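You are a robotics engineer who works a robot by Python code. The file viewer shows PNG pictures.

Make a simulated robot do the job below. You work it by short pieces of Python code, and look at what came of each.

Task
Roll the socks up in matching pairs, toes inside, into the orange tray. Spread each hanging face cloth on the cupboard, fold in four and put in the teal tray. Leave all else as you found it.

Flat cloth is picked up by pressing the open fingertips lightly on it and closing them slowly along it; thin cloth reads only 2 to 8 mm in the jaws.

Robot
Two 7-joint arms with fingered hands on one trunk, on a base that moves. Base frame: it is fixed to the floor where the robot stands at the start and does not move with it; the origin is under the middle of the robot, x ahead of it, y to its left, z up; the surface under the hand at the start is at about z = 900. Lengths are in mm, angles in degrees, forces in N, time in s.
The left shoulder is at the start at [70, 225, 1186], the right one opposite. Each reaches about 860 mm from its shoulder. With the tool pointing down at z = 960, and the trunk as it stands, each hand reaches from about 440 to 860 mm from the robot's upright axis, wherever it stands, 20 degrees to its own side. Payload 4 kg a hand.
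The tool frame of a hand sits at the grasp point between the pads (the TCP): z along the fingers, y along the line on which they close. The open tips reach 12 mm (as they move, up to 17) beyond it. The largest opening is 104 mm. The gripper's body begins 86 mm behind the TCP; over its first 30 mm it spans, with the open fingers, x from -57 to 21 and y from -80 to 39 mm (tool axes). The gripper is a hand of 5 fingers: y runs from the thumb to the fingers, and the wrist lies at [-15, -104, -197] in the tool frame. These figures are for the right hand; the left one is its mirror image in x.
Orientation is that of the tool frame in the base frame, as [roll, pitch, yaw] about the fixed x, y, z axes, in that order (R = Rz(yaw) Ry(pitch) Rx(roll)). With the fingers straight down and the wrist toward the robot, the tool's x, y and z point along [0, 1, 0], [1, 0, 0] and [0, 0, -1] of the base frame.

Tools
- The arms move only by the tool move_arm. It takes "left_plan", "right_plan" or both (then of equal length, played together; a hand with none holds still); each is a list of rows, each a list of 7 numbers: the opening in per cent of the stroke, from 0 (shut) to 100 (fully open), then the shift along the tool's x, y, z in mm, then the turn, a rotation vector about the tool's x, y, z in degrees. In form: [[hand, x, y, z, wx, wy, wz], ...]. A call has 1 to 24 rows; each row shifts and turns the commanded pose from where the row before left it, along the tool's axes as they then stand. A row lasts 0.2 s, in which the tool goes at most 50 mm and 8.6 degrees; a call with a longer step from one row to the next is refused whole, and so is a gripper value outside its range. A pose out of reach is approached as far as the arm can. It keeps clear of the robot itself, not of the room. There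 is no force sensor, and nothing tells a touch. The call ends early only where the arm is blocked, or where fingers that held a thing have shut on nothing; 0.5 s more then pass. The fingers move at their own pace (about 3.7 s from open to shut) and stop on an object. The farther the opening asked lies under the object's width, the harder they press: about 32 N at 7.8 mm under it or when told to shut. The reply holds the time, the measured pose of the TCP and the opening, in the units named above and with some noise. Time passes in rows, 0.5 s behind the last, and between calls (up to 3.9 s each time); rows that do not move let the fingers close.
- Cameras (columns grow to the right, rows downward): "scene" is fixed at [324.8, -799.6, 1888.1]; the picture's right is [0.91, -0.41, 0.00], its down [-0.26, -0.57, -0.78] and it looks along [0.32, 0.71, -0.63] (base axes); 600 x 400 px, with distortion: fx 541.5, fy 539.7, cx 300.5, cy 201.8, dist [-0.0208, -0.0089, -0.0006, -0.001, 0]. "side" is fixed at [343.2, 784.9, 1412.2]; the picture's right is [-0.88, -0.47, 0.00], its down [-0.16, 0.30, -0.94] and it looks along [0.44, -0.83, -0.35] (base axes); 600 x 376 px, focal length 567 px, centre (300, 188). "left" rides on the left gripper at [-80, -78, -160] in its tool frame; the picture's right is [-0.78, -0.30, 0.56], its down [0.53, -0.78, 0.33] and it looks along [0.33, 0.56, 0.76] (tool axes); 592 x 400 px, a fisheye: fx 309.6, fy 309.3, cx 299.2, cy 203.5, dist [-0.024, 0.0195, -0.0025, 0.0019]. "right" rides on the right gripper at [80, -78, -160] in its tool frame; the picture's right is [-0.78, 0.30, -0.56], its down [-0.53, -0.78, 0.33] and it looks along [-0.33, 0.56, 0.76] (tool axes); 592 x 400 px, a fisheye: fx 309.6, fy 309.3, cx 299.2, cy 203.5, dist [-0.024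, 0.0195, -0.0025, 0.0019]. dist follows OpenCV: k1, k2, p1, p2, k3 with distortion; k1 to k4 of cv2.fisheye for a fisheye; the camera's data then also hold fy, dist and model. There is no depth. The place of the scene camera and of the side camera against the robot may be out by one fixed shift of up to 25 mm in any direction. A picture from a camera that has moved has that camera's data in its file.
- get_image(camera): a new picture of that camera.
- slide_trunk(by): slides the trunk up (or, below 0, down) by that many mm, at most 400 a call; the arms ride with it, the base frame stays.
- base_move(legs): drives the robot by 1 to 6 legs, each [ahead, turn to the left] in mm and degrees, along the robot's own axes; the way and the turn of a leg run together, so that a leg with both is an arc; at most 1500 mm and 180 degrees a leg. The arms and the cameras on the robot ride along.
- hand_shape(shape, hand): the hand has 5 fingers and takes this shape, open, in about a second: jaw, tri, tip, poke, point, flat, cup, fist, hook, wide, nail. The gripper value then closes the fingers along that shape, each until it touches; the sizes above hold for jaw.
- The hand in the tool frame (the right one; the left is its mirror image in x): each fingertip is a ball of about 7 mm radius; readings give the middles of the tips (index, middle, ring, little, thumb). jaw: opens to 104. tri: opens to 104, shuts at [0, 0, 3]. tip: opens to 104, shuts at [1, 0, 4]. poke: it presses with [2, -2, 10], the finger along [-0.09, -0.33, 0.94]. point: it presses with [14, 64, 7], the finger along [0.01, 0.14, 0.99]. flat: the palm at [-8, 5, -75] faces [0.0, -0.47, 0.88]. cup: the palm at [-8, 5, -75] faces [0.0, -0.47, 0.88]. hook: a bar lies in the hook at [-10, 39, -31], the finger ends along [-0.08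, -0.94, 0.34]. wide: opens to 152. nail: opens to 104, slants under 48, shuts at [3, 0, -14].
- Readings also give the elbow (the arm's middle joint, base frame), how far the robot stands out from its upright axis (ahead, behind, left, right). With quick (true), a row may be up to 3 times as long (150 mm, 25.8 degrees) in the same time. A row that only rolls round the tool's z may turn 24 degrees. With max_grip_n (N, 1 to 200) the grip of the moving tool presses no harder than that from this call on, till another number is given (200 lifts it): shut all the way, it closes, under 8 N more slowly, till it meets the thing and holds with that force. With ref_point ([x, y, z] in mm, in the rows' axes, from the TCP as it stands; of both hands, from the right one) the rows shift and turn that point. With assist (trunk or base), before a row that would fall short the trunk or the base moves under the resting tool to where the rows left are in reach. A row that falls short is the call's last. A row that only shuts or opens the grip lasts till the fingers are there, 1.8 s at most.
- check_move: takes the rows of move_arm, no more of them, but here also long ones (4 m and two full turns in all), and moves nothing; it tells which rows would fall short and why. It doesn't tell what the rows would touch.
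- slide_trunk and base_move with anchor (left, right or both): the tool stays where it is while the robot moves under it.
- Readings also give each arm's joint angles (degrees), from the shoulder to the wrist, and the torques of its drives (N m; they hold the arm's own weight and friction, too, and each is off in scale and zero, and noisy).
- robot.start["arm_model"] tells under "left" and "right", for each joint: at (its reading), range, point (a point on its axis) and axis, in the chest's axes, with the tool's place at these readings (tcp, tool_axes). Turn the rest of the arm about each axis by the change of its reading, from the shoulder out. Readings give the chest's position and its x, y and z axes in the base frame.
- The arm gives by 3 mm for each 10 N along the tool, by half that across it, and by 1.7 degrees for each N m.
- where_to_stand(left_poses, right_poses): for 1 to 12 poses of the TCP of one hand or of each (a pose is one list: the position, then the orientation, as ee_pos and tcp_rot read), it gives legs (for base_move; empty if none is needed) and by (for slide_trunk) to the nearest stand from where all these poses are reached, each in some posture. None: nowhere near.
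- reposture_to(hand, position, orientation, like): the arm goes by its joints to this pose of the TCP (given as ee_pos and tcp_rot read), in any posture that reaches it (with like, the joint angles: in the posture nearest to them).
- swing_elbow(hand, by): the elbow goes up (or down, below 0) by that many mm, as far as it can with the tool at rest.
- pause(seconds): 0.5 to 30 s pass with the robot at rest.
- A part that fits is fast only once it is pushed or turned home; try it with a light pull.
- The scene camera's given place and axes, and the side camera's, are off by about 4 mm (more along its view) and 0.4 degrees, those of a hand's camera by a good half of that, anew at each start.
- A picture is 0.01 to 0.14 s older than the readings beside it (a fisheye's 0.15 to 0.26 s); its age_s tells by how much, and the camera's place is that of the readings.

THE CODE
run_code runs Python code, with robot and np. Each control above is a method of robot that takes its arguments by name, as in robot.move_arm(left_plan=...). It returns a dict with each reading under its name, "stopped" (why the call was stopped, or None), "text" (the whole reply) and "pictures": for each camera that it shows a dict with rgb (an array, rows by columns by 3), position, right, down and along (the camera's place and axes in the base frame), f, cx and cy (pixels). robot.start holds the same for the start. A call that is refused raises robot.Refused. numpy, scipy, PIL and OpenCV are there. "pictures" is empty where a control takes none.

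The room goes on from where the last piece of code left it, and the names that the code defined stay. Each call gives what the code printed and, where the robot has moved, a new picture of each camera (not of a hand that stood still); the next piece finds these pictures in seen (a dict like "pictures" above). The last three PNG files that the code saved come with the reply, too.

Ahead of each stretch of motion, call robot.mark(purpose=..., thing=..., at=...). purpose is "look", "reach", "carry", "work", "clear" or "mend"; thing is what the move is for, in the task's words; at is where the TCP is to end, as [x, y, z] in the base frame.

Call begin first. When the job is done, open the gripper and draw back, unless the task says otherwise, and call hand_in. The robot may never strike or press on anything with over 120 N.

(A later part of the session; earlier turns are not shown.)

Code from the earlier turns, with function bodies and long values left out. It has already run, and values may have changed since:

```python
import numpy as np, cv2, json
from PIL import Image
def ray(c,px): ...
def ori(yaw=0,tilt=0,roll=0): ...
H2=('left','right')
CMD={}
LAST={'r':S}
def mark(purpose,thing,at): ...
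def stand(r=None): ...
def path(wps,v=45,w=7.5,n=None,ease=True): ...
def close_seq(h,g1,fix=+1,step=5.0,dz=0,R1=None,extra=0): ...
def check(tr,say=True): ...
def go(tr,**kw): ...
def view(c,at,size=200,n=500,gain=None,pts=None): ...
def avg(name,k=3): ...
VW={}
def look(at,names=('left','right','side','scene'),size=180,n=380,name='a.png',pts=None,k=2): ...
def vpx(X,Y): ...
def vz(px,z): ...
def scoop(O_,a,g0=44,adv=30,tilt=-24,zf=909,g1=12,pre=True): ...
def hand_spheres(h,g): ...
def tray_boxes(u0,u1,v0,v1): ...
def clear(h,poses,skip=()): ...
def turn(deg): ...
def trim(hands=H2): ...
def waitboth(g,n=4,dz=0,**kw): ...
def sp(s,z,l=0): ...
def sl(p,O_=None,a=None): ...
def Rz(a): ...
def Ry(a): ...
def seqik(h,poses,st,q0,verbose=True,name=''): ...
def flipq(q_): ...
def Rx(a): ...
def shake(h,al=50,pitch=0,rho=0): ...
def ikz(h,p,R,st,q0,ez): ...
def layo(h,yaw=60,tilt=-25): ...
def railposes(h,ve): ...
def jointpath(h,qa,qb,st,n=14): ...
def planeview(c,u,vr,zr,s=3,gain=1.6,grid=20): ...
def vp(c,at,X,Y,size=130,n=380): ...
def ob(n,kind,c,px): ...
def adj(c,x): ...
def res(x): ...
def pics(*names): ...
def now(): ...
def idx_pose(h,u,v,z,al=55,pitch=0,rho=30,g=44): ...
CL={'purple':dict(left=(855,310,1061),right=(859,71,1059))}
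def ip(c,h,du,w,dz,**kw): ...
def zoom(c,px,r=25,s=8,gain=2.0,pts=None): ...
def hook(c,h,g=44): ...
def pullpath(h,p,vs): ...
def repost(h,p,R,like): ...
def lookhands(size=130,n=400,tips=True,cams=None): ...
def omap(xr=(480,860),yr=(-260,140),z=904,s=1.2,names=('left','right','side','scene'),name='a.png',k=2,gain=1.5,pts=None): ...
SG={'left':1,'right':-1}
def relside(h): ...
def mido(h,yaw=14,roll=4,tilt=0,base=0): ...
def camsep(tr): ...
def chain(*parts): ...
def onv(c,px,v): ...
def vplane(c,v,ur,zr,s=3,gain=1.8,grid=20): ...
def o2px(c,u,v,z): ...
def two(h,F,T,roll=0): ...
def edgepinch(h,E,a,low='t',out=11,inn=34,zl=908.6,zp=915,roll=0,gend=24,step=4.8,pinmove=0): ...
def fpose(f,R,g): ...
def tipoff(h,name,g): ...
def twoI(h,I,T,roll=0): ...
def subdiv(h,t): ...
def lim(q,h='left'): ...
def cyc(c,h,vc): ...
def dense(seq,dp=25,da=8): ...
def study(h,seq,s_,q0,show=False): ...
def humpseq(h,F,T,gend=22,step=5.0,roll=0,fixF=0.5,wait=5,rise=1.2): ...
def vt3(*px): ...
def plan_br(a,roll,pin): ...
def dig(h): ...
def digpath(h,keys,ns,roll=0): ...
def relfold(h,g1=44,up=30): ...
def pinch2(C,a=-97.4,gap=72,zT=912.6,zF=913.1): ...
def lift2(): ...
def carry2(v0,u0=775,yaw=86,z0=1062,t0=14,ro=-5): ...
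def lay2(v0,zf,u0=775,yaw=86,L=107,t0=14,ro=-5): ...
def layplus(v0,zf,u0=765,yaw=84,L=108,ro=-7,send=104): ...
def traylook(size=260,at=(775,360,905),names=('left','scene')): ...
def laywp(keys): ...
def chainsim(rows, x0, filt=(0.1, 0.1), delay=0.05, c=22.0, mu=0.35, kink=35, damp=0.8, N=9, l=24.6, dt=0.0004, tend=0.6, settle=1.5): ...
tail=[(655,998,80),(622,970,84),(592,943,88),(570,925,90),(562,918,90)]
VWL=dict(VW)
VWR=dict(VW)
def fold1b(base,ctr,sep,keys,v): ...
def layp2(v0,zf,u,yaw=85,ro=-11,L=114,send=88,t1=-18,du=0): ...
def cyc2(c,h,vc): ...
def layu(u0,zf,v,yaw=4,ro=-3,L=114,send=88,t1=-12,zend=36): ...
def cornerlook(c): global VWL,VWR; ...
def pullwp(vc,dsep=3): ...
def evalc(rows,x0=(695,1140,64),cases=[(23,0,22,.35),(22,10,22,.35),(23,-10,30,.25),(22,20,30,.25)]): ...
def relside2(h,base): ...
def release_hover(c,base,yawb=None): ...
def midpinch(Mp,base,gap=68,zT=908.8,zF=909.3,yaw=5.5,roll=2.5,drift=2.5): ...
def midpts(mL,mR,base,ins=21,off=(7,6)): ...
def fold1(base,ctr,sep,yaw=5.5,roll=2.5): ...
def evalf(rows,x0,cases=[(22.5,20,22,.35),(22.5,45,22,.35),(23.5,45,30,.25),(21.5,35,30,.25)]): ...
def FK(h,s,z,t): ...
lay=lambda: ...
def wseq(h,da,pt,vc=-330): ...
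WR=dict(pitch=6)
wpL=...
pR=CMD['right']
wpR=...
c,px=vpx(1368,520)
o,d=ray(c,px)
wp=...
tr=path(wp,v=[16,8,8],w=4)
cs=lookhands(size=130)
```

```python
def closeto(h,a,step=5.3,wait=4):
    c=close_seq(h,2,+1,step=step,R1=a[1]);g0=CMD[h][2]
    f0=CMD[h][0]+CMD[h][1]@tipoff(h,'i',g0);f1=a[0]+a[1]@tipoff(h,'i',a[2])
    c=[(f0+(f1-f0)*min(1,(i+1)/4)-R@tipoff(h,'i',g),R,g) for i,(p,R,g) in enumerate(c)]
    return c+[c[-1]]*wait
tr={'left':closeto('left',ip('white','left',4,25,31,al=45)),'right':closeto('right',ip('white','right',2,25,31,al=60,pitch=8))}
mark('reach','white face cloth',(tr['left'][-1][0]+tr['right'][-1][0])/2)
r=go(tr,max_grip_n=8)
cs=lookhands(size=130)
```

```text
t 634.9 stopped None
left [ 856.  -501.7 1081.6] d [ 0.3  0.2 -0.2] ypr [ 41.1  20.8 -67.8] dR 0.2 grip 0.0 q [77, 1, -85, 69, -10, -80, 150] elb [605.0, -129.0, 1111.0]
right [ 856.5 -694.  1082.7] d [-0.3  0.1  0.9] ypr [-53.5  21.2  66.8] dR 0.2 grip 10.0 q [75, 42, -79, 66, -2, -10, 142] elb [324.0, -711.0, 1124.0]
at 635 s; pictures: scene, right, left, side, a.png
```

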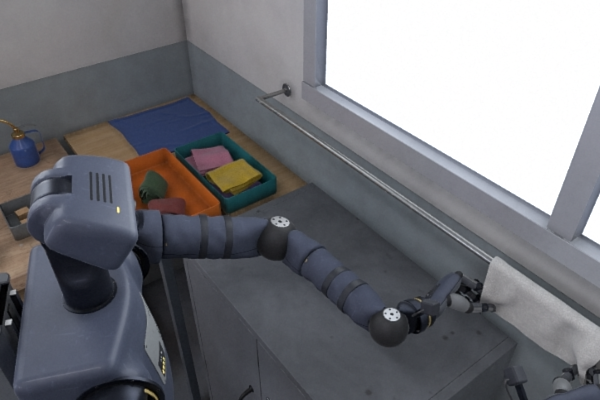

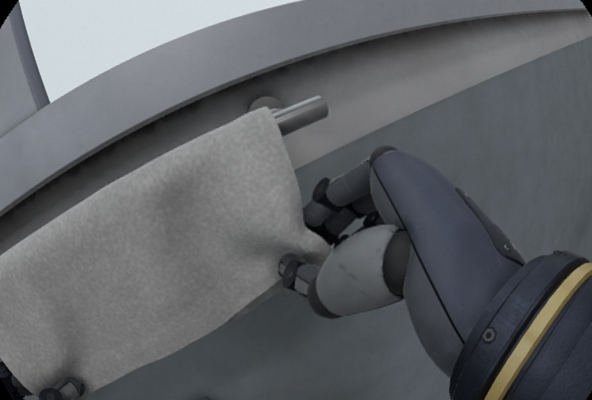

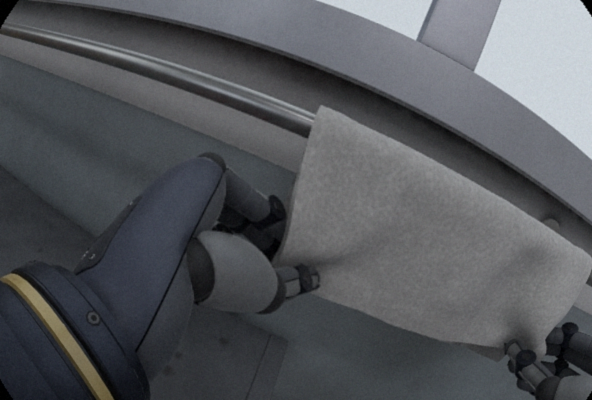

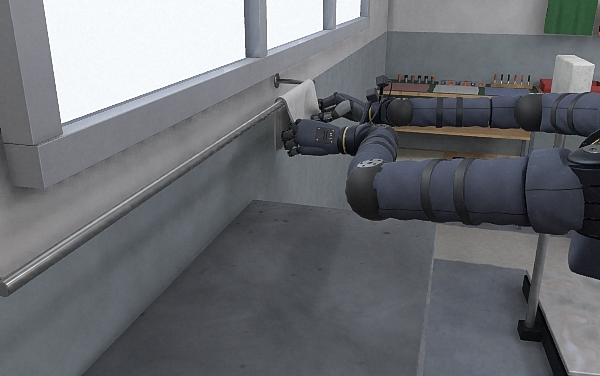

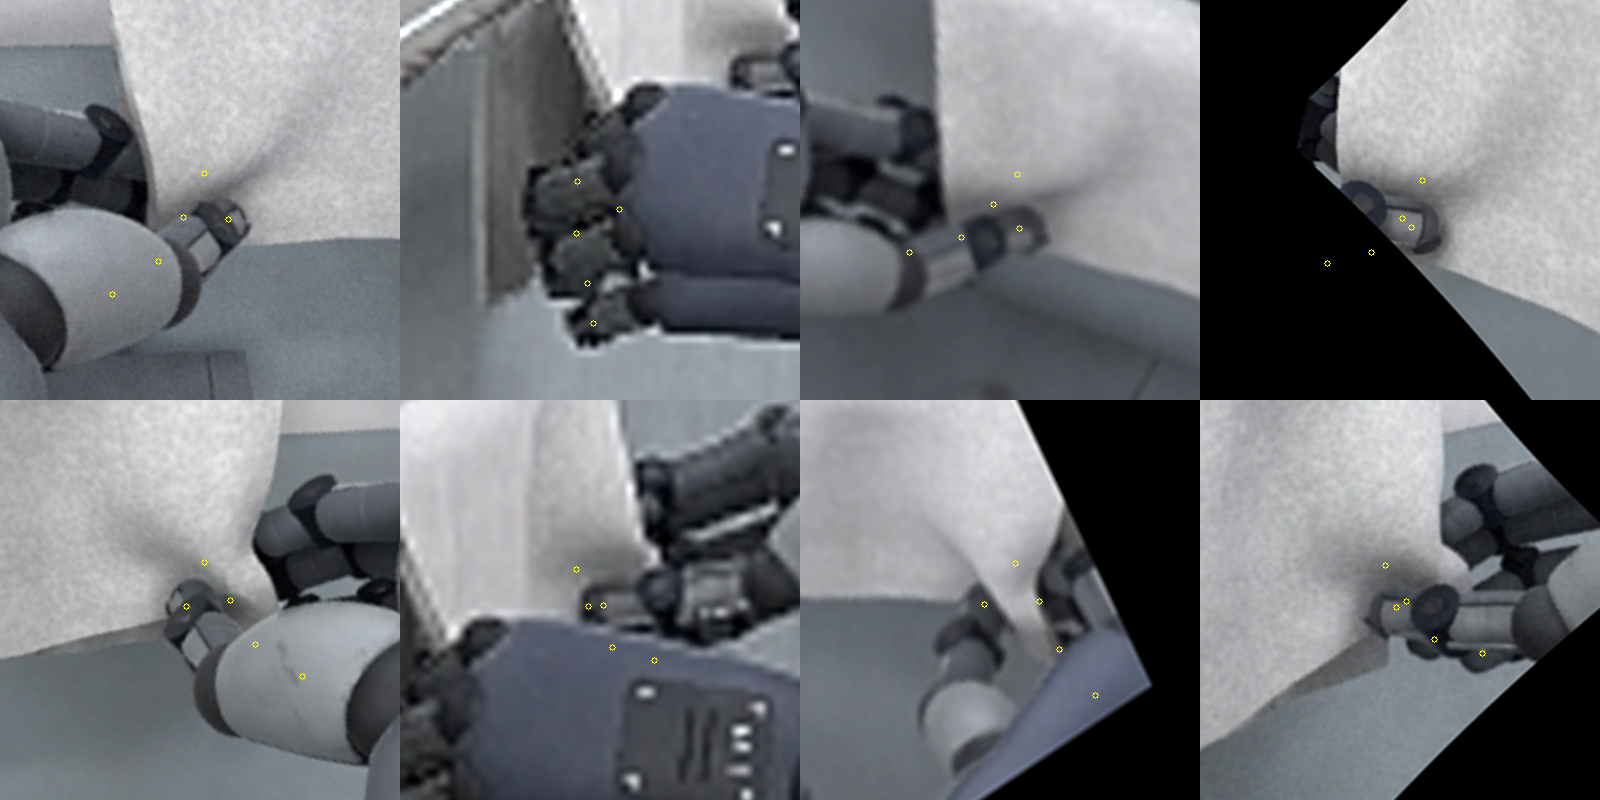

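```python
v0={h:CMD[h][0][1] for h in H2};sepw=v0['left']-v0['right']+3;vc=-310
wp={}
for h in H2:
    v=v0[h];vs=vc+SG[h]*sepw/2;L=h=='left'
    wp[h]=[((815,v+2,1095),shake(h,46 if L else 62,18 if L else 26,30),2),((770,v+6,1125),shake(h,46 if L else 61,38 if L else 42,30),2),((700,v+14,1163),shake(h,46 if L else 58,46 if L else 50,30),2),((636,v+34,1182),shake(h,46 if L else 56,46 if L else 52,30),2),((660,(v+vs)/2+20,1166),shake(h,50 if L else 55,56,30),2),((695,vs,1140),shake(h,55,64,30),2)]
tr=path(wp,v=[10,16,24,24,26,26],w=5)
print({h:clear(h,tr[h]) for h in H2},camsep(tr),len(tr['left']));ok=check(tr)
for h in H2:
    o_=seqik(h,[(a[0],a[1]) for a in tr[h]],stand(),np.array(LAST['r'][h+'_joint angles']),False)
    print(h,' '.join('%d:%d,%d,%d'%(a[1],*a[0][4:]) for a in o_))
```

```text
{'left': {'rail': (27.2, 0, 4)}, 'right': {}} (163, 25) 26
26 rows: every row is in reach
left 0:-10,-80,147 0:-7,-82,144 0:-4,-85,141 0:0,-87,138 0:3,-90,136 0:7,-93,134 0:13,-96,132 0:18,-99,131 0:22,-102,131 0:27,-106,132 0:31,-109,134 0:34,-113,137 0:43,-114,144 3:51,-114,151 4:56,-114,155 4:58,-114,156 3:61,-114,157 2:65,-114,158 1:69,-114,157 0:72,-114,157 0:74,-113,156 0:75,-113,154 0:77,-112,152 0:78,-111,150 0:79,-110,147 0:80,-110,146
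right 0:5,-11,137 0:16,-14,132 0:26,-16,127 0:38,-18,120 0:50,-20,111 0:62,-25,100 0:70,-31,90 0:75,-39,84 0:77,-46,79 0:79,-54,76 0:80,-61,74 0:81,-67,74 0:81,-72,74 0:82,-76,75 0:82,-79,76 0:81,-82,78 0:79,-84,81 0:77,-87,85 0:75,-89,89 0:73,-92,92 0:72,-93,95 0:71,-95,98 0:71,-96,100 0:70,-97,102 0:70,-98,104 0:70,-98,104
at 635 s; pictures: scene, side
```

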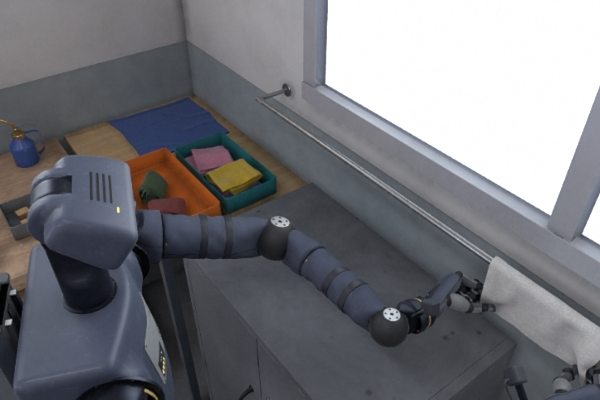

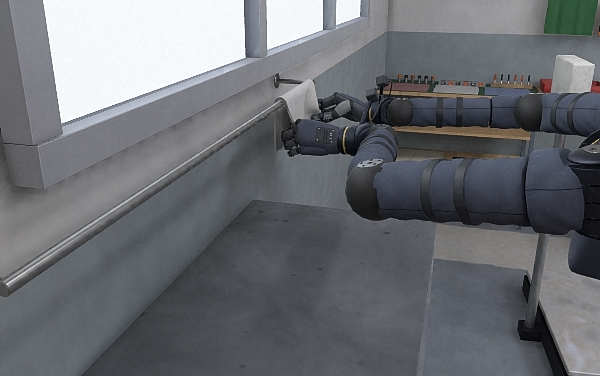

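```python
h='left';v=v0[h]
wp[h][2]=(wp[h][2][0],shake(h,43,45,30),2);wp[h][3]=(wp[h][3][0],shake(h,42,45,30),2);wp[h][4]=(wp[h][4][0],shake(h,48,55,30),2)
tr=path(wp,v=[10,16,24,24,26,26],w=5);print(camsep(tr))
mark('carry','white face cloth',(695,vc,1140))
r=go(tr)
```

```text
(163, 25)
t 642.5 stopped None
left [ 695.6 -212.5 1140.3] d [ 0.6 -0.1  0.3] ypr [ 48.6 -19.6 -23.9] dR 0.2 grip 0.0 q [110, 46, -85, 116, 84, -102, 148] elb [597.0, 124.0, 1274.0]
right [ 694.9 -407.6 1140.8] d [-0.1 -0.   0.8] ypr [-48.9 -19.6  23.8] dR 0.0 grip 4.1 q [130, 22, -117, 93, 106, -61, 106] elb [348.0, -619.0, 1381.0]
at 643 s; pictures: scene, right, left, side
```

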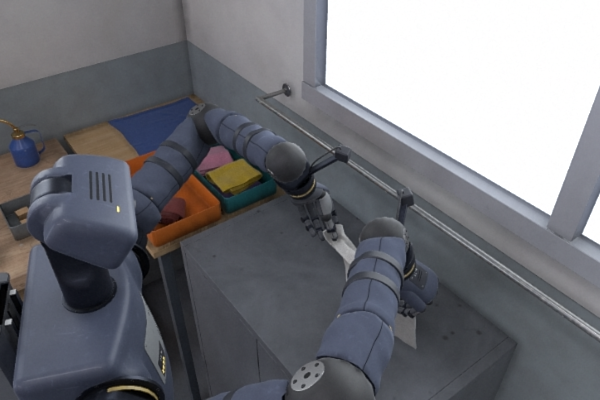

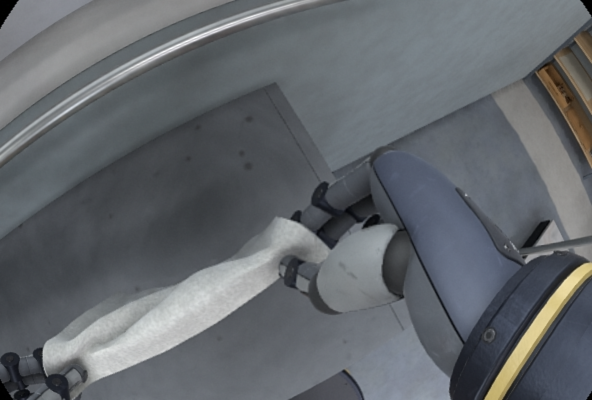

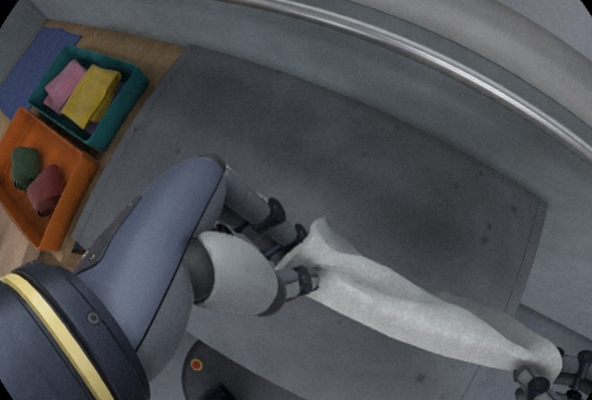

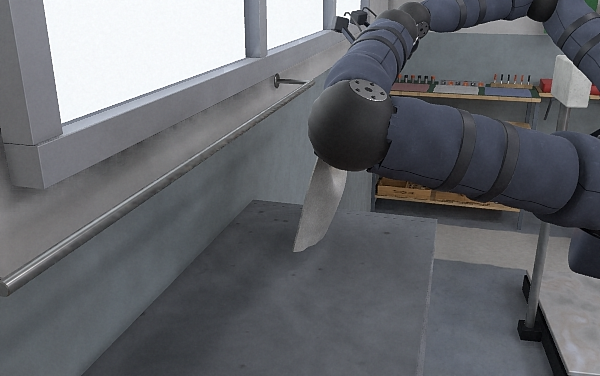

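```python
cs,row=look((705,-310,1030),size=330,n=480,k=1)
Image.fromarray(np.hstack([vplane(cs['side'],-188,(640,800),(900,1160),2.5,1.5,20),view(cs['right'],CMD['right'][0],130,650),view(cs['left'],CMD['right'][0],130,650)])).save('b.png')
```

```text
at 645 s; pictures: a.png, b.png
```

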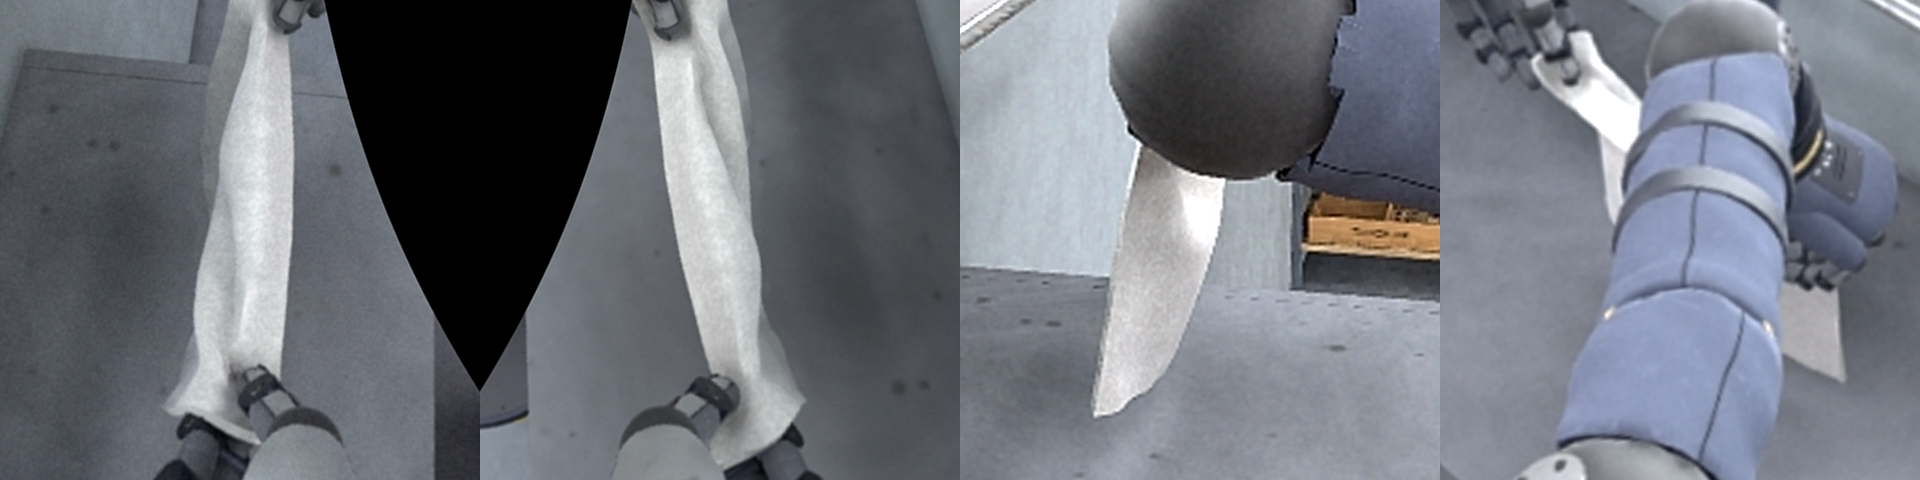

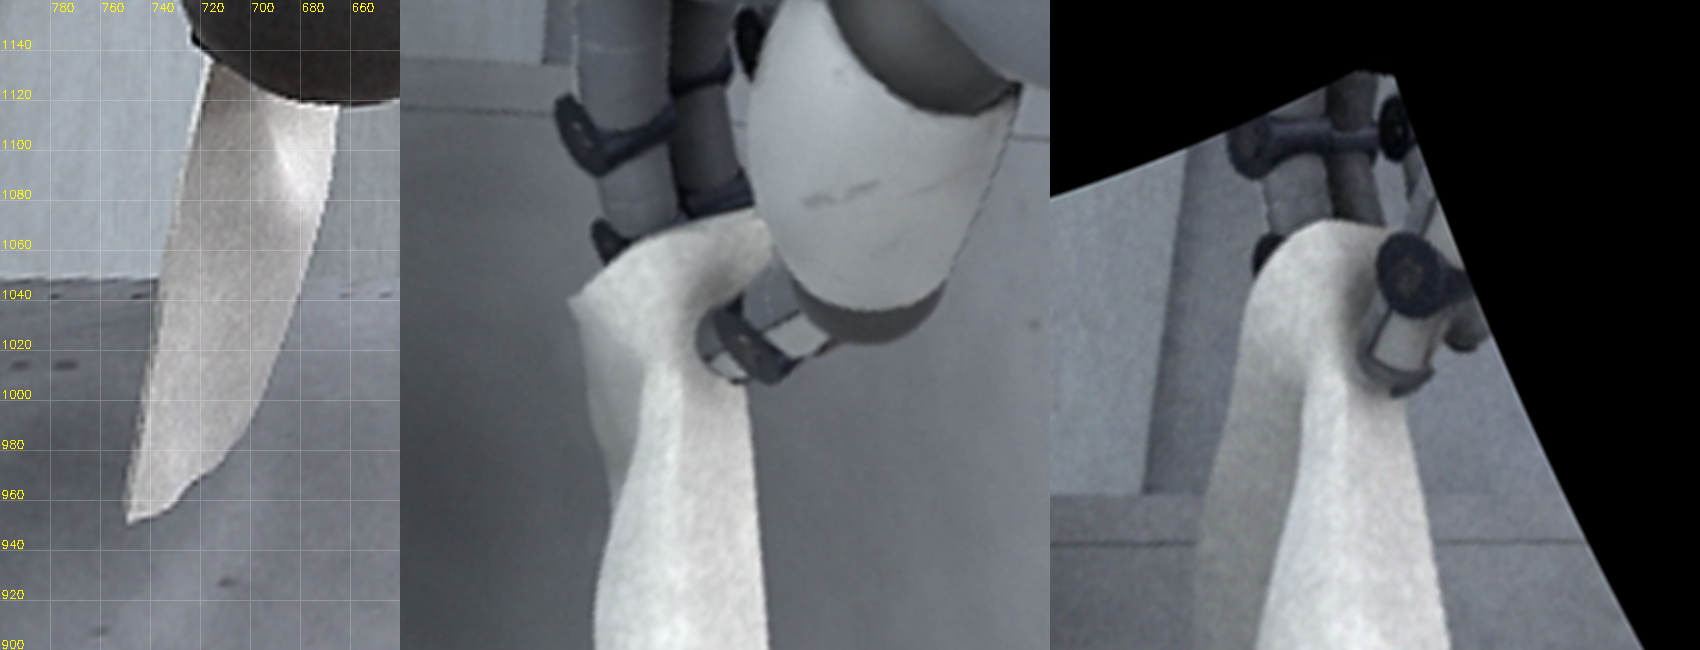

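```python
rows=[(738,1122,62),(782,1101,60),(746,1067.5,66),(710,1036,72),(678,1013,77),(655,996,80),(645,988,82)]
tr={h:[(np.array([u,CMD[h][0][1],z],float),shake(h,55,pt,30),2) for u,z,pt in rows] for h in H2}
print({h:clear(h,tr[h]) for h in H2},camsep(tr))
mark('work','white face cloth',(575,-310,918))
r=go(tr)
cs=omap((560,880),(-470,-140),z=904,s=1.2)
```

```text
{'left': {}, 'right': {}} (163, 0)
t 647.4 stopped None
left [ 645.9 -212.   987.8] d [ 0.9  0.4 -0.2] ypr [ 55.5 -30.8  -8.3] dR 0.2 grip 0.0 q [95, 48, -92, 120, 85, -92, 152] elb [605.0, 131.0, 1206.0]
right [ 644.9 -407.6  988.7] d [-0.1  0.   0.7] ypr [-55.9 -30.6   8.1] dR 0.4 grip 3.7 q [117, 20, -123, 96, 107, -62, 107] elb [390.0, -622.0, 1322.0]
at 647 s; pictures: scene, right, left, side, a.png
```

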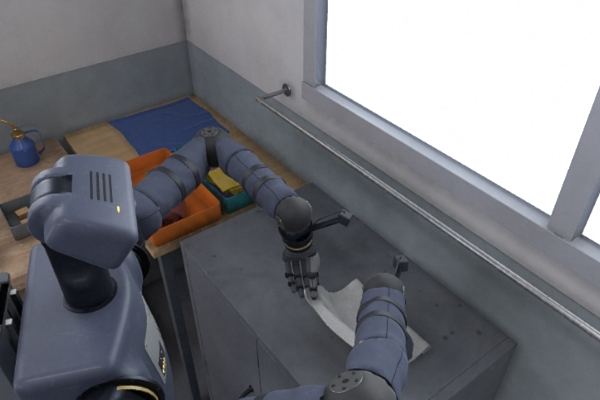

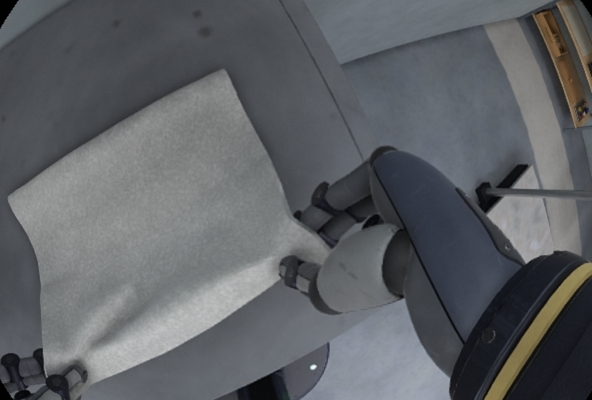

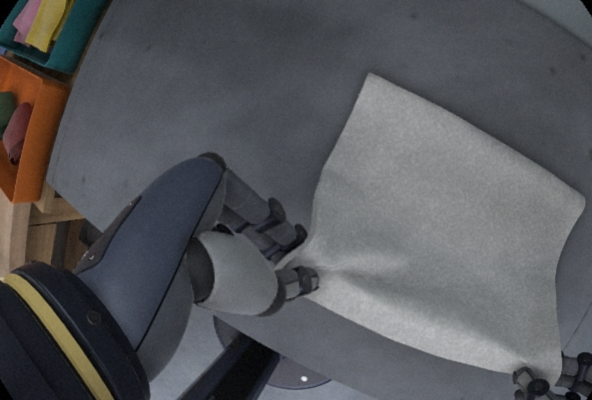

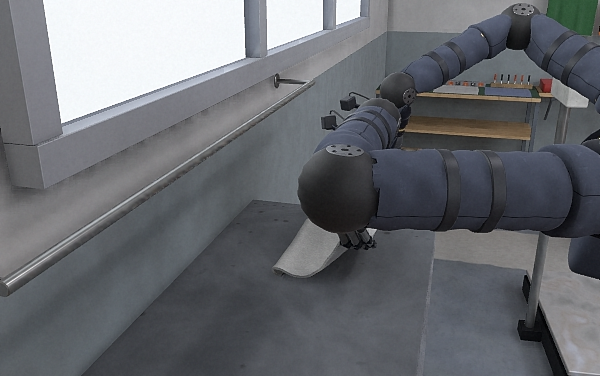

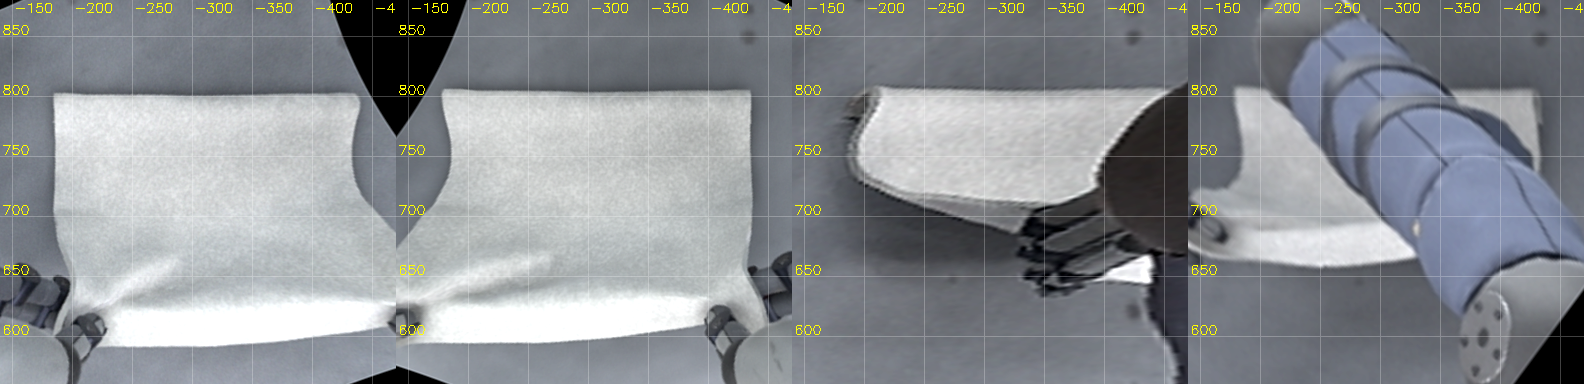

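```python
Image.fromarray(vplane(avg('side',4),-186,(700,860),(880,1000),6,1.5,10)).save('b.png')
mark('mend','white face cloth',(695,-310,1140))
tr=path(laywp([(660,1050,76),(682,1110,68),(695,1140,64)]),v=[20,20,12],w=6)
r=go(tr)
```

```text
t 650.1 stopped None
left [ 695.9 -212.3 1139.4] d [ 0.9  0.1 -0.6] ypr [ 48.7 -19.9 -23.9] dR 0.3 grip 0.0 q [110, 46, -85, 116, 84, -102, 148] elb [597.0, 124.0, 1274.0]
right [ 695.2 -407.4 1140.5] d [0.2 0.1 0.5] ypr [-48.9 -19.8  23.7] dR 0.2 grip 3.7 q [130, 23, -117, 93, 106, -62, 106] elb [350.0, -620.0, 1378.0]
at 650 s; pictures: scene, right, left, side, b.png
```

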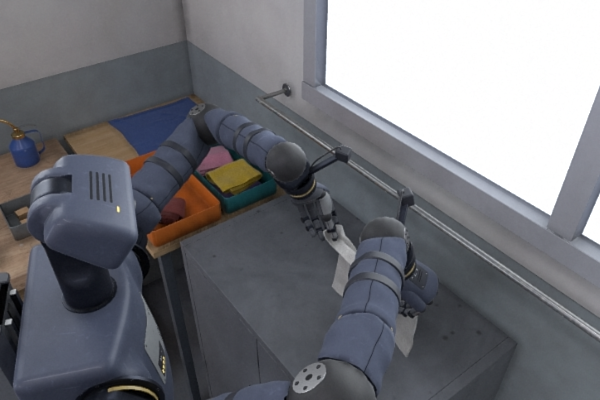

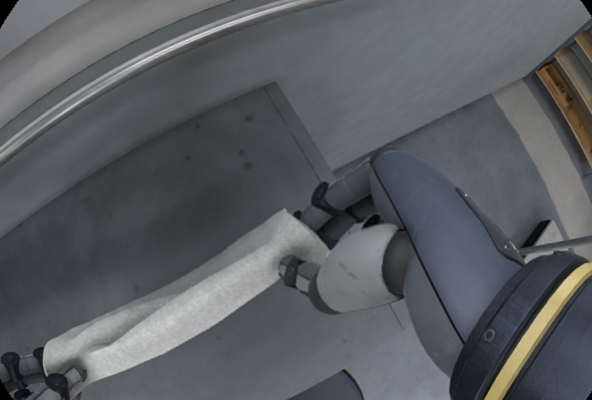

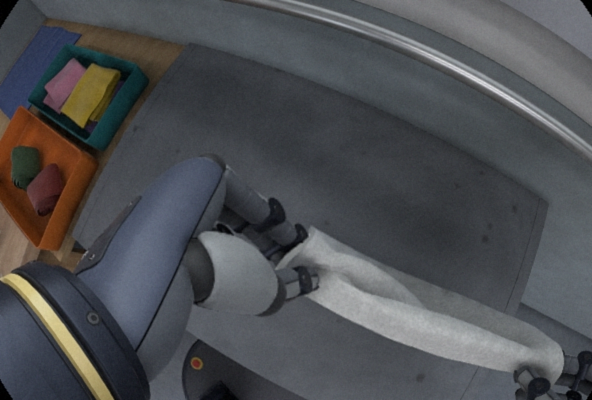

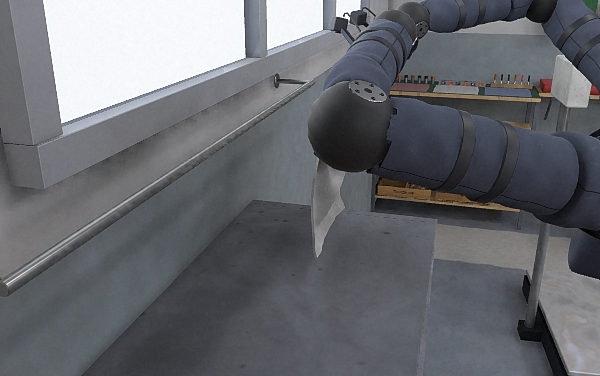

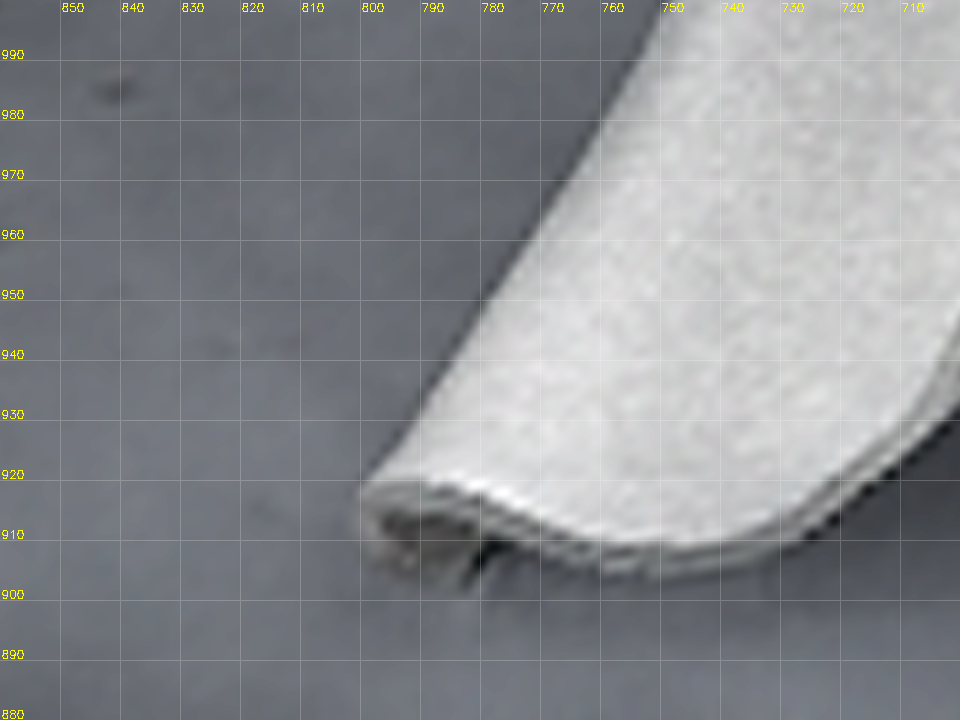

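```python
cs,row=look((705,-310,1030),size=330,n=480,k=1)
V1=vplane(cs['side'],-188,(640,800),(900,1160),2.5,1.5,20)
Image.fromarray(V1).save('b.png')
```

```text
at 651 s; pictures: a.png, b.png
```

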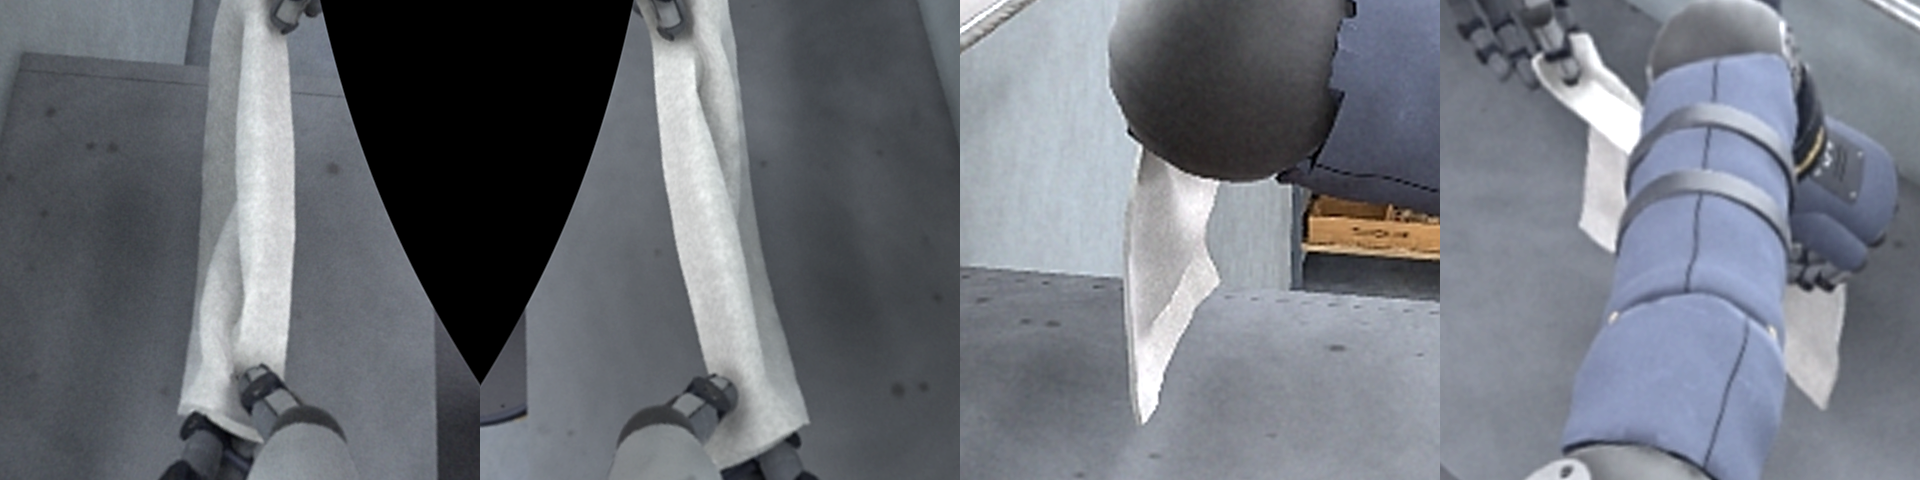

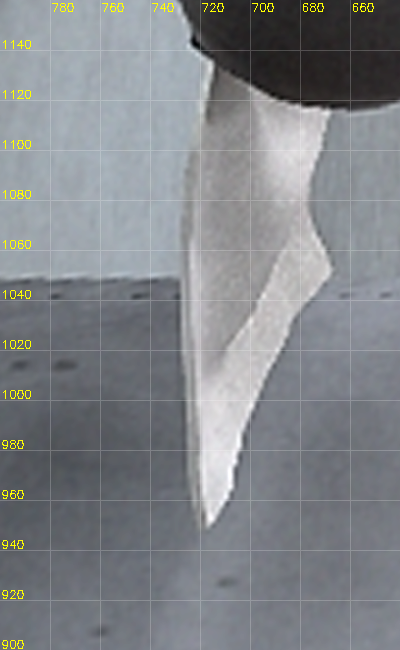

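```python
print(vt3((1143,424),(1580,228)),vt3((1219,284),(1825,410)))
cases=[(23.8,20,22,.35),(25,35,22,.35),(24.3,45,30,.25),(25.5,35,30,.25)]
cands={'I':[(742,1125,62),(790,1106,60),(735,1062,67),(686,1023,75)]+tail,
'I+':[(742,1132,62),(790,1120,60),(733,1074,67),(684,1030,75)]+tail,
'I++':[(742,1136,62),(790,1128,60),(730,1078,67),(680,1030,75)]+tail,
'M':[(738,1122,62),(782,1101,60),(746,1067.5,66),(710,1036,72),(678,1013,77)]+tail}
for n,rows in cands.items(): print(n,evalc(rows,cases=cases))
```

```text
(array([ 717. , -193.6,  945.6]), [1.3, 1.3]) (array([ 716.6, -438.7,  943.9]), [0.1, 0.1])
I ['ok35/824', 'ok-14/791', 'ok0/822', 'ok-24/792', 'ok64/826', 'ok-23/809', 'ok50/833', 'ok-18/792', 'ok48/815', 'ok-11/796', 'ok0/815', 'ok-26/795']
I+ ['ok40/809', 'ok21/822', 'ok9/810', 'ok10/826', 'ok89/794', 'ok49/829', 'ok26/822', 'ok49/837', 'ok56/797', 'ok28/814', 'ok-1/802', 'ok9/819']
I++ ['ok26/802', 'ok38/816', 'ok3/803', 'ok29/822', 'ok85/791', 'XX89/802', 'ok63/803', 'ok39/831', 'ok77/778', 'ok23/809', 'ok9/795', 'ok15/814']
M ['ok13/814', 'XX-28/778', 'ok-18/809', 'ok-37/778', 'ok64/828', 'XX-21/780', 'ok3/838', 'ok-35/778', 'ok16/809', 'XX-28/781', 'ok-17/805', 'ok-23/772']
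at 651 s; pictures: none, as the robot has not moved
```

```python
rows=[(742,1132,62),(790,1120,60),(733,1074,67),(684,1030,75),(657,1002,80),(645,988,82)]
tr={h:[(np.array([u,CMD[h][0][1],z],float),shake(h,55,pt,30),2) for u,z,pt in rows] for h in H2}
cl={h:clear(h,tr[h]) for h in H2};print(cl,camsep(tr))
assert all(b[0]>15 for c in cl.values() for b in c.values())
mark('mend','white face cloth',(645,-310,988))
r=go(tr,quick=True)
cs=omap((560,880),(-470,-140),z=904,s=1.2)
Image.fromarray(vplane(cs['side'],-186,(680,860),(880,1000),6,1.5,10)).save('b.png')
```

```text
{'left': {}, 'right': {}} (163, 0)
t 652.5 stopped None
left [ 644.9 -211.6  987. ] d [-0.1  0.8 -1. ] ypr [ 55.8 -30.9  -8. ] dR 0.2 grip 0.0 q [95, 48, -92, 120, 85, -92, 152] elb [605.0, 130.0, 1205.0]
right [ 643.7 -407.9  987.9] d [-1.3 -0.4 -0.1] ypr [-56.  -30.7   7.8] dR 0.3 grip 4.1 q [118, 20, -124, 96, 108, -61, 107] elb [391.0, -620.0, 1324.0]
at 653 s; pictures: scene, right, left, side, a.png, b.png
```

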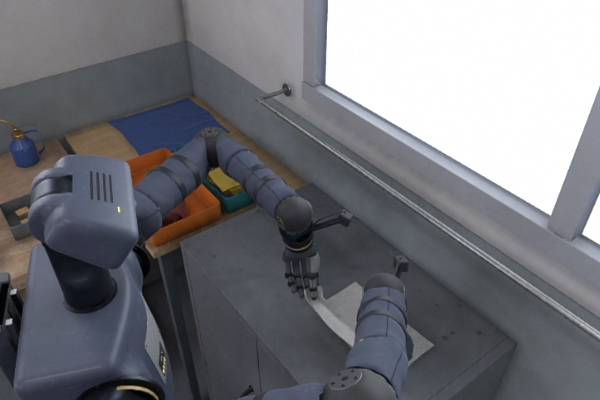

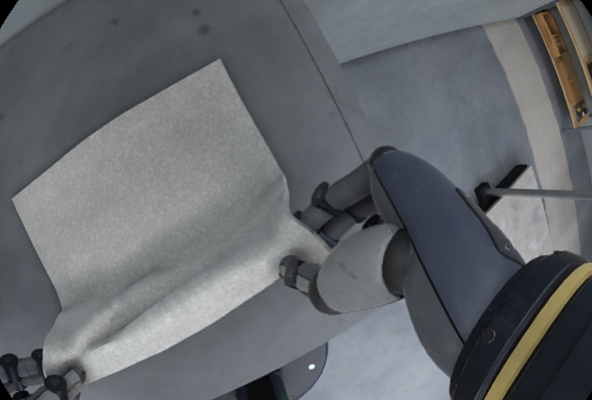

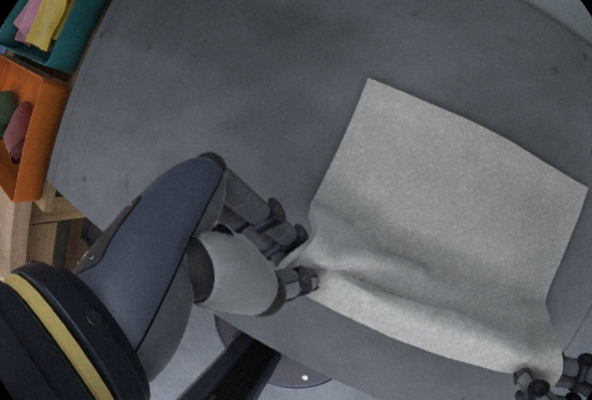

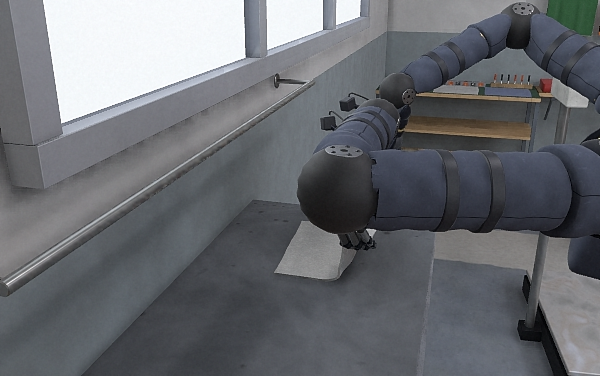

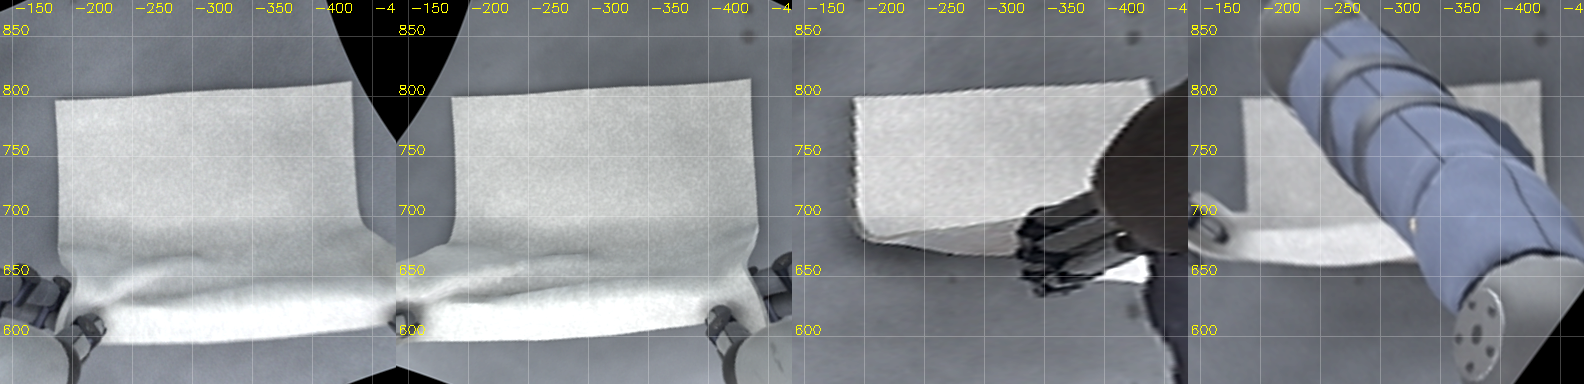

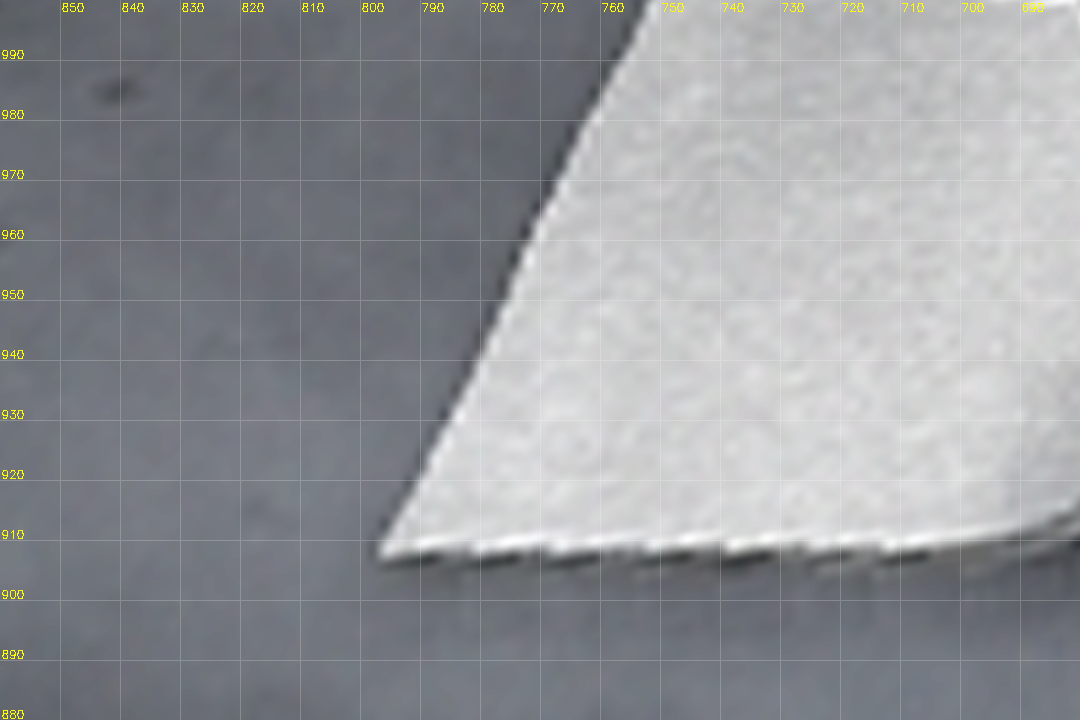

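```python
E={'left':np.array([568,-218,918.]),'right':np.array([577,-413.5,918.])}
wp={}
for h in H2:
    p=CMD[h][0];wp[h]=[]
    for x,z,pt in ((.45,958,86),(.8,932,89),(1,918,90)):
        q=p+(E[h]-p)*x;q[2]=z;wp[h].append((q,Rz(1*x)@shake(h,55,pt,30),2))
tr=path(wp,v=[22,20,12],w=6);print({h:clear(h,tr[h]) for h in H2},camsep(tr))
mark('work','white face cloth',(572,-316,918))
r=go(tr)
cs=omap((490,860),(-475,-145),z=904,s=1.2)
Image.fromarray(np.hstack([view(cs[m],CMD[h][0],130,480) for m,h in (('left','left'),('right','left'),('right','right'),('left','right'))])).save('b.png')
```

```text
{'left': {'cup': (1.6, 6, 0)}, 'right': {'cup': (1.6, 6, 0)}} (164, 0)
t 654.5 stopped None
left [ 567.8 -217.6  917.2] d [-0.2  0.4 -0.8] ypr [ 60.5 -35.1  -0.2] dR 0.5 grip 0.0 q [86, 46, -95, 128, 82, -87, 162] elb [610.0, 121.0, 1166.0]
right [ 575.8 -413.7  917.8] d [-1.2 -0.2 -0.2] ypr [-59.3 -35.1  -0.1] dR 0.2 grip 4.1 q [111, 24, -126, 104, 103, -61, 111] elb [390.0, -643.0, 1287.0]
at 654 s; pictures: scene, right, left, side, a.png, b.png
```

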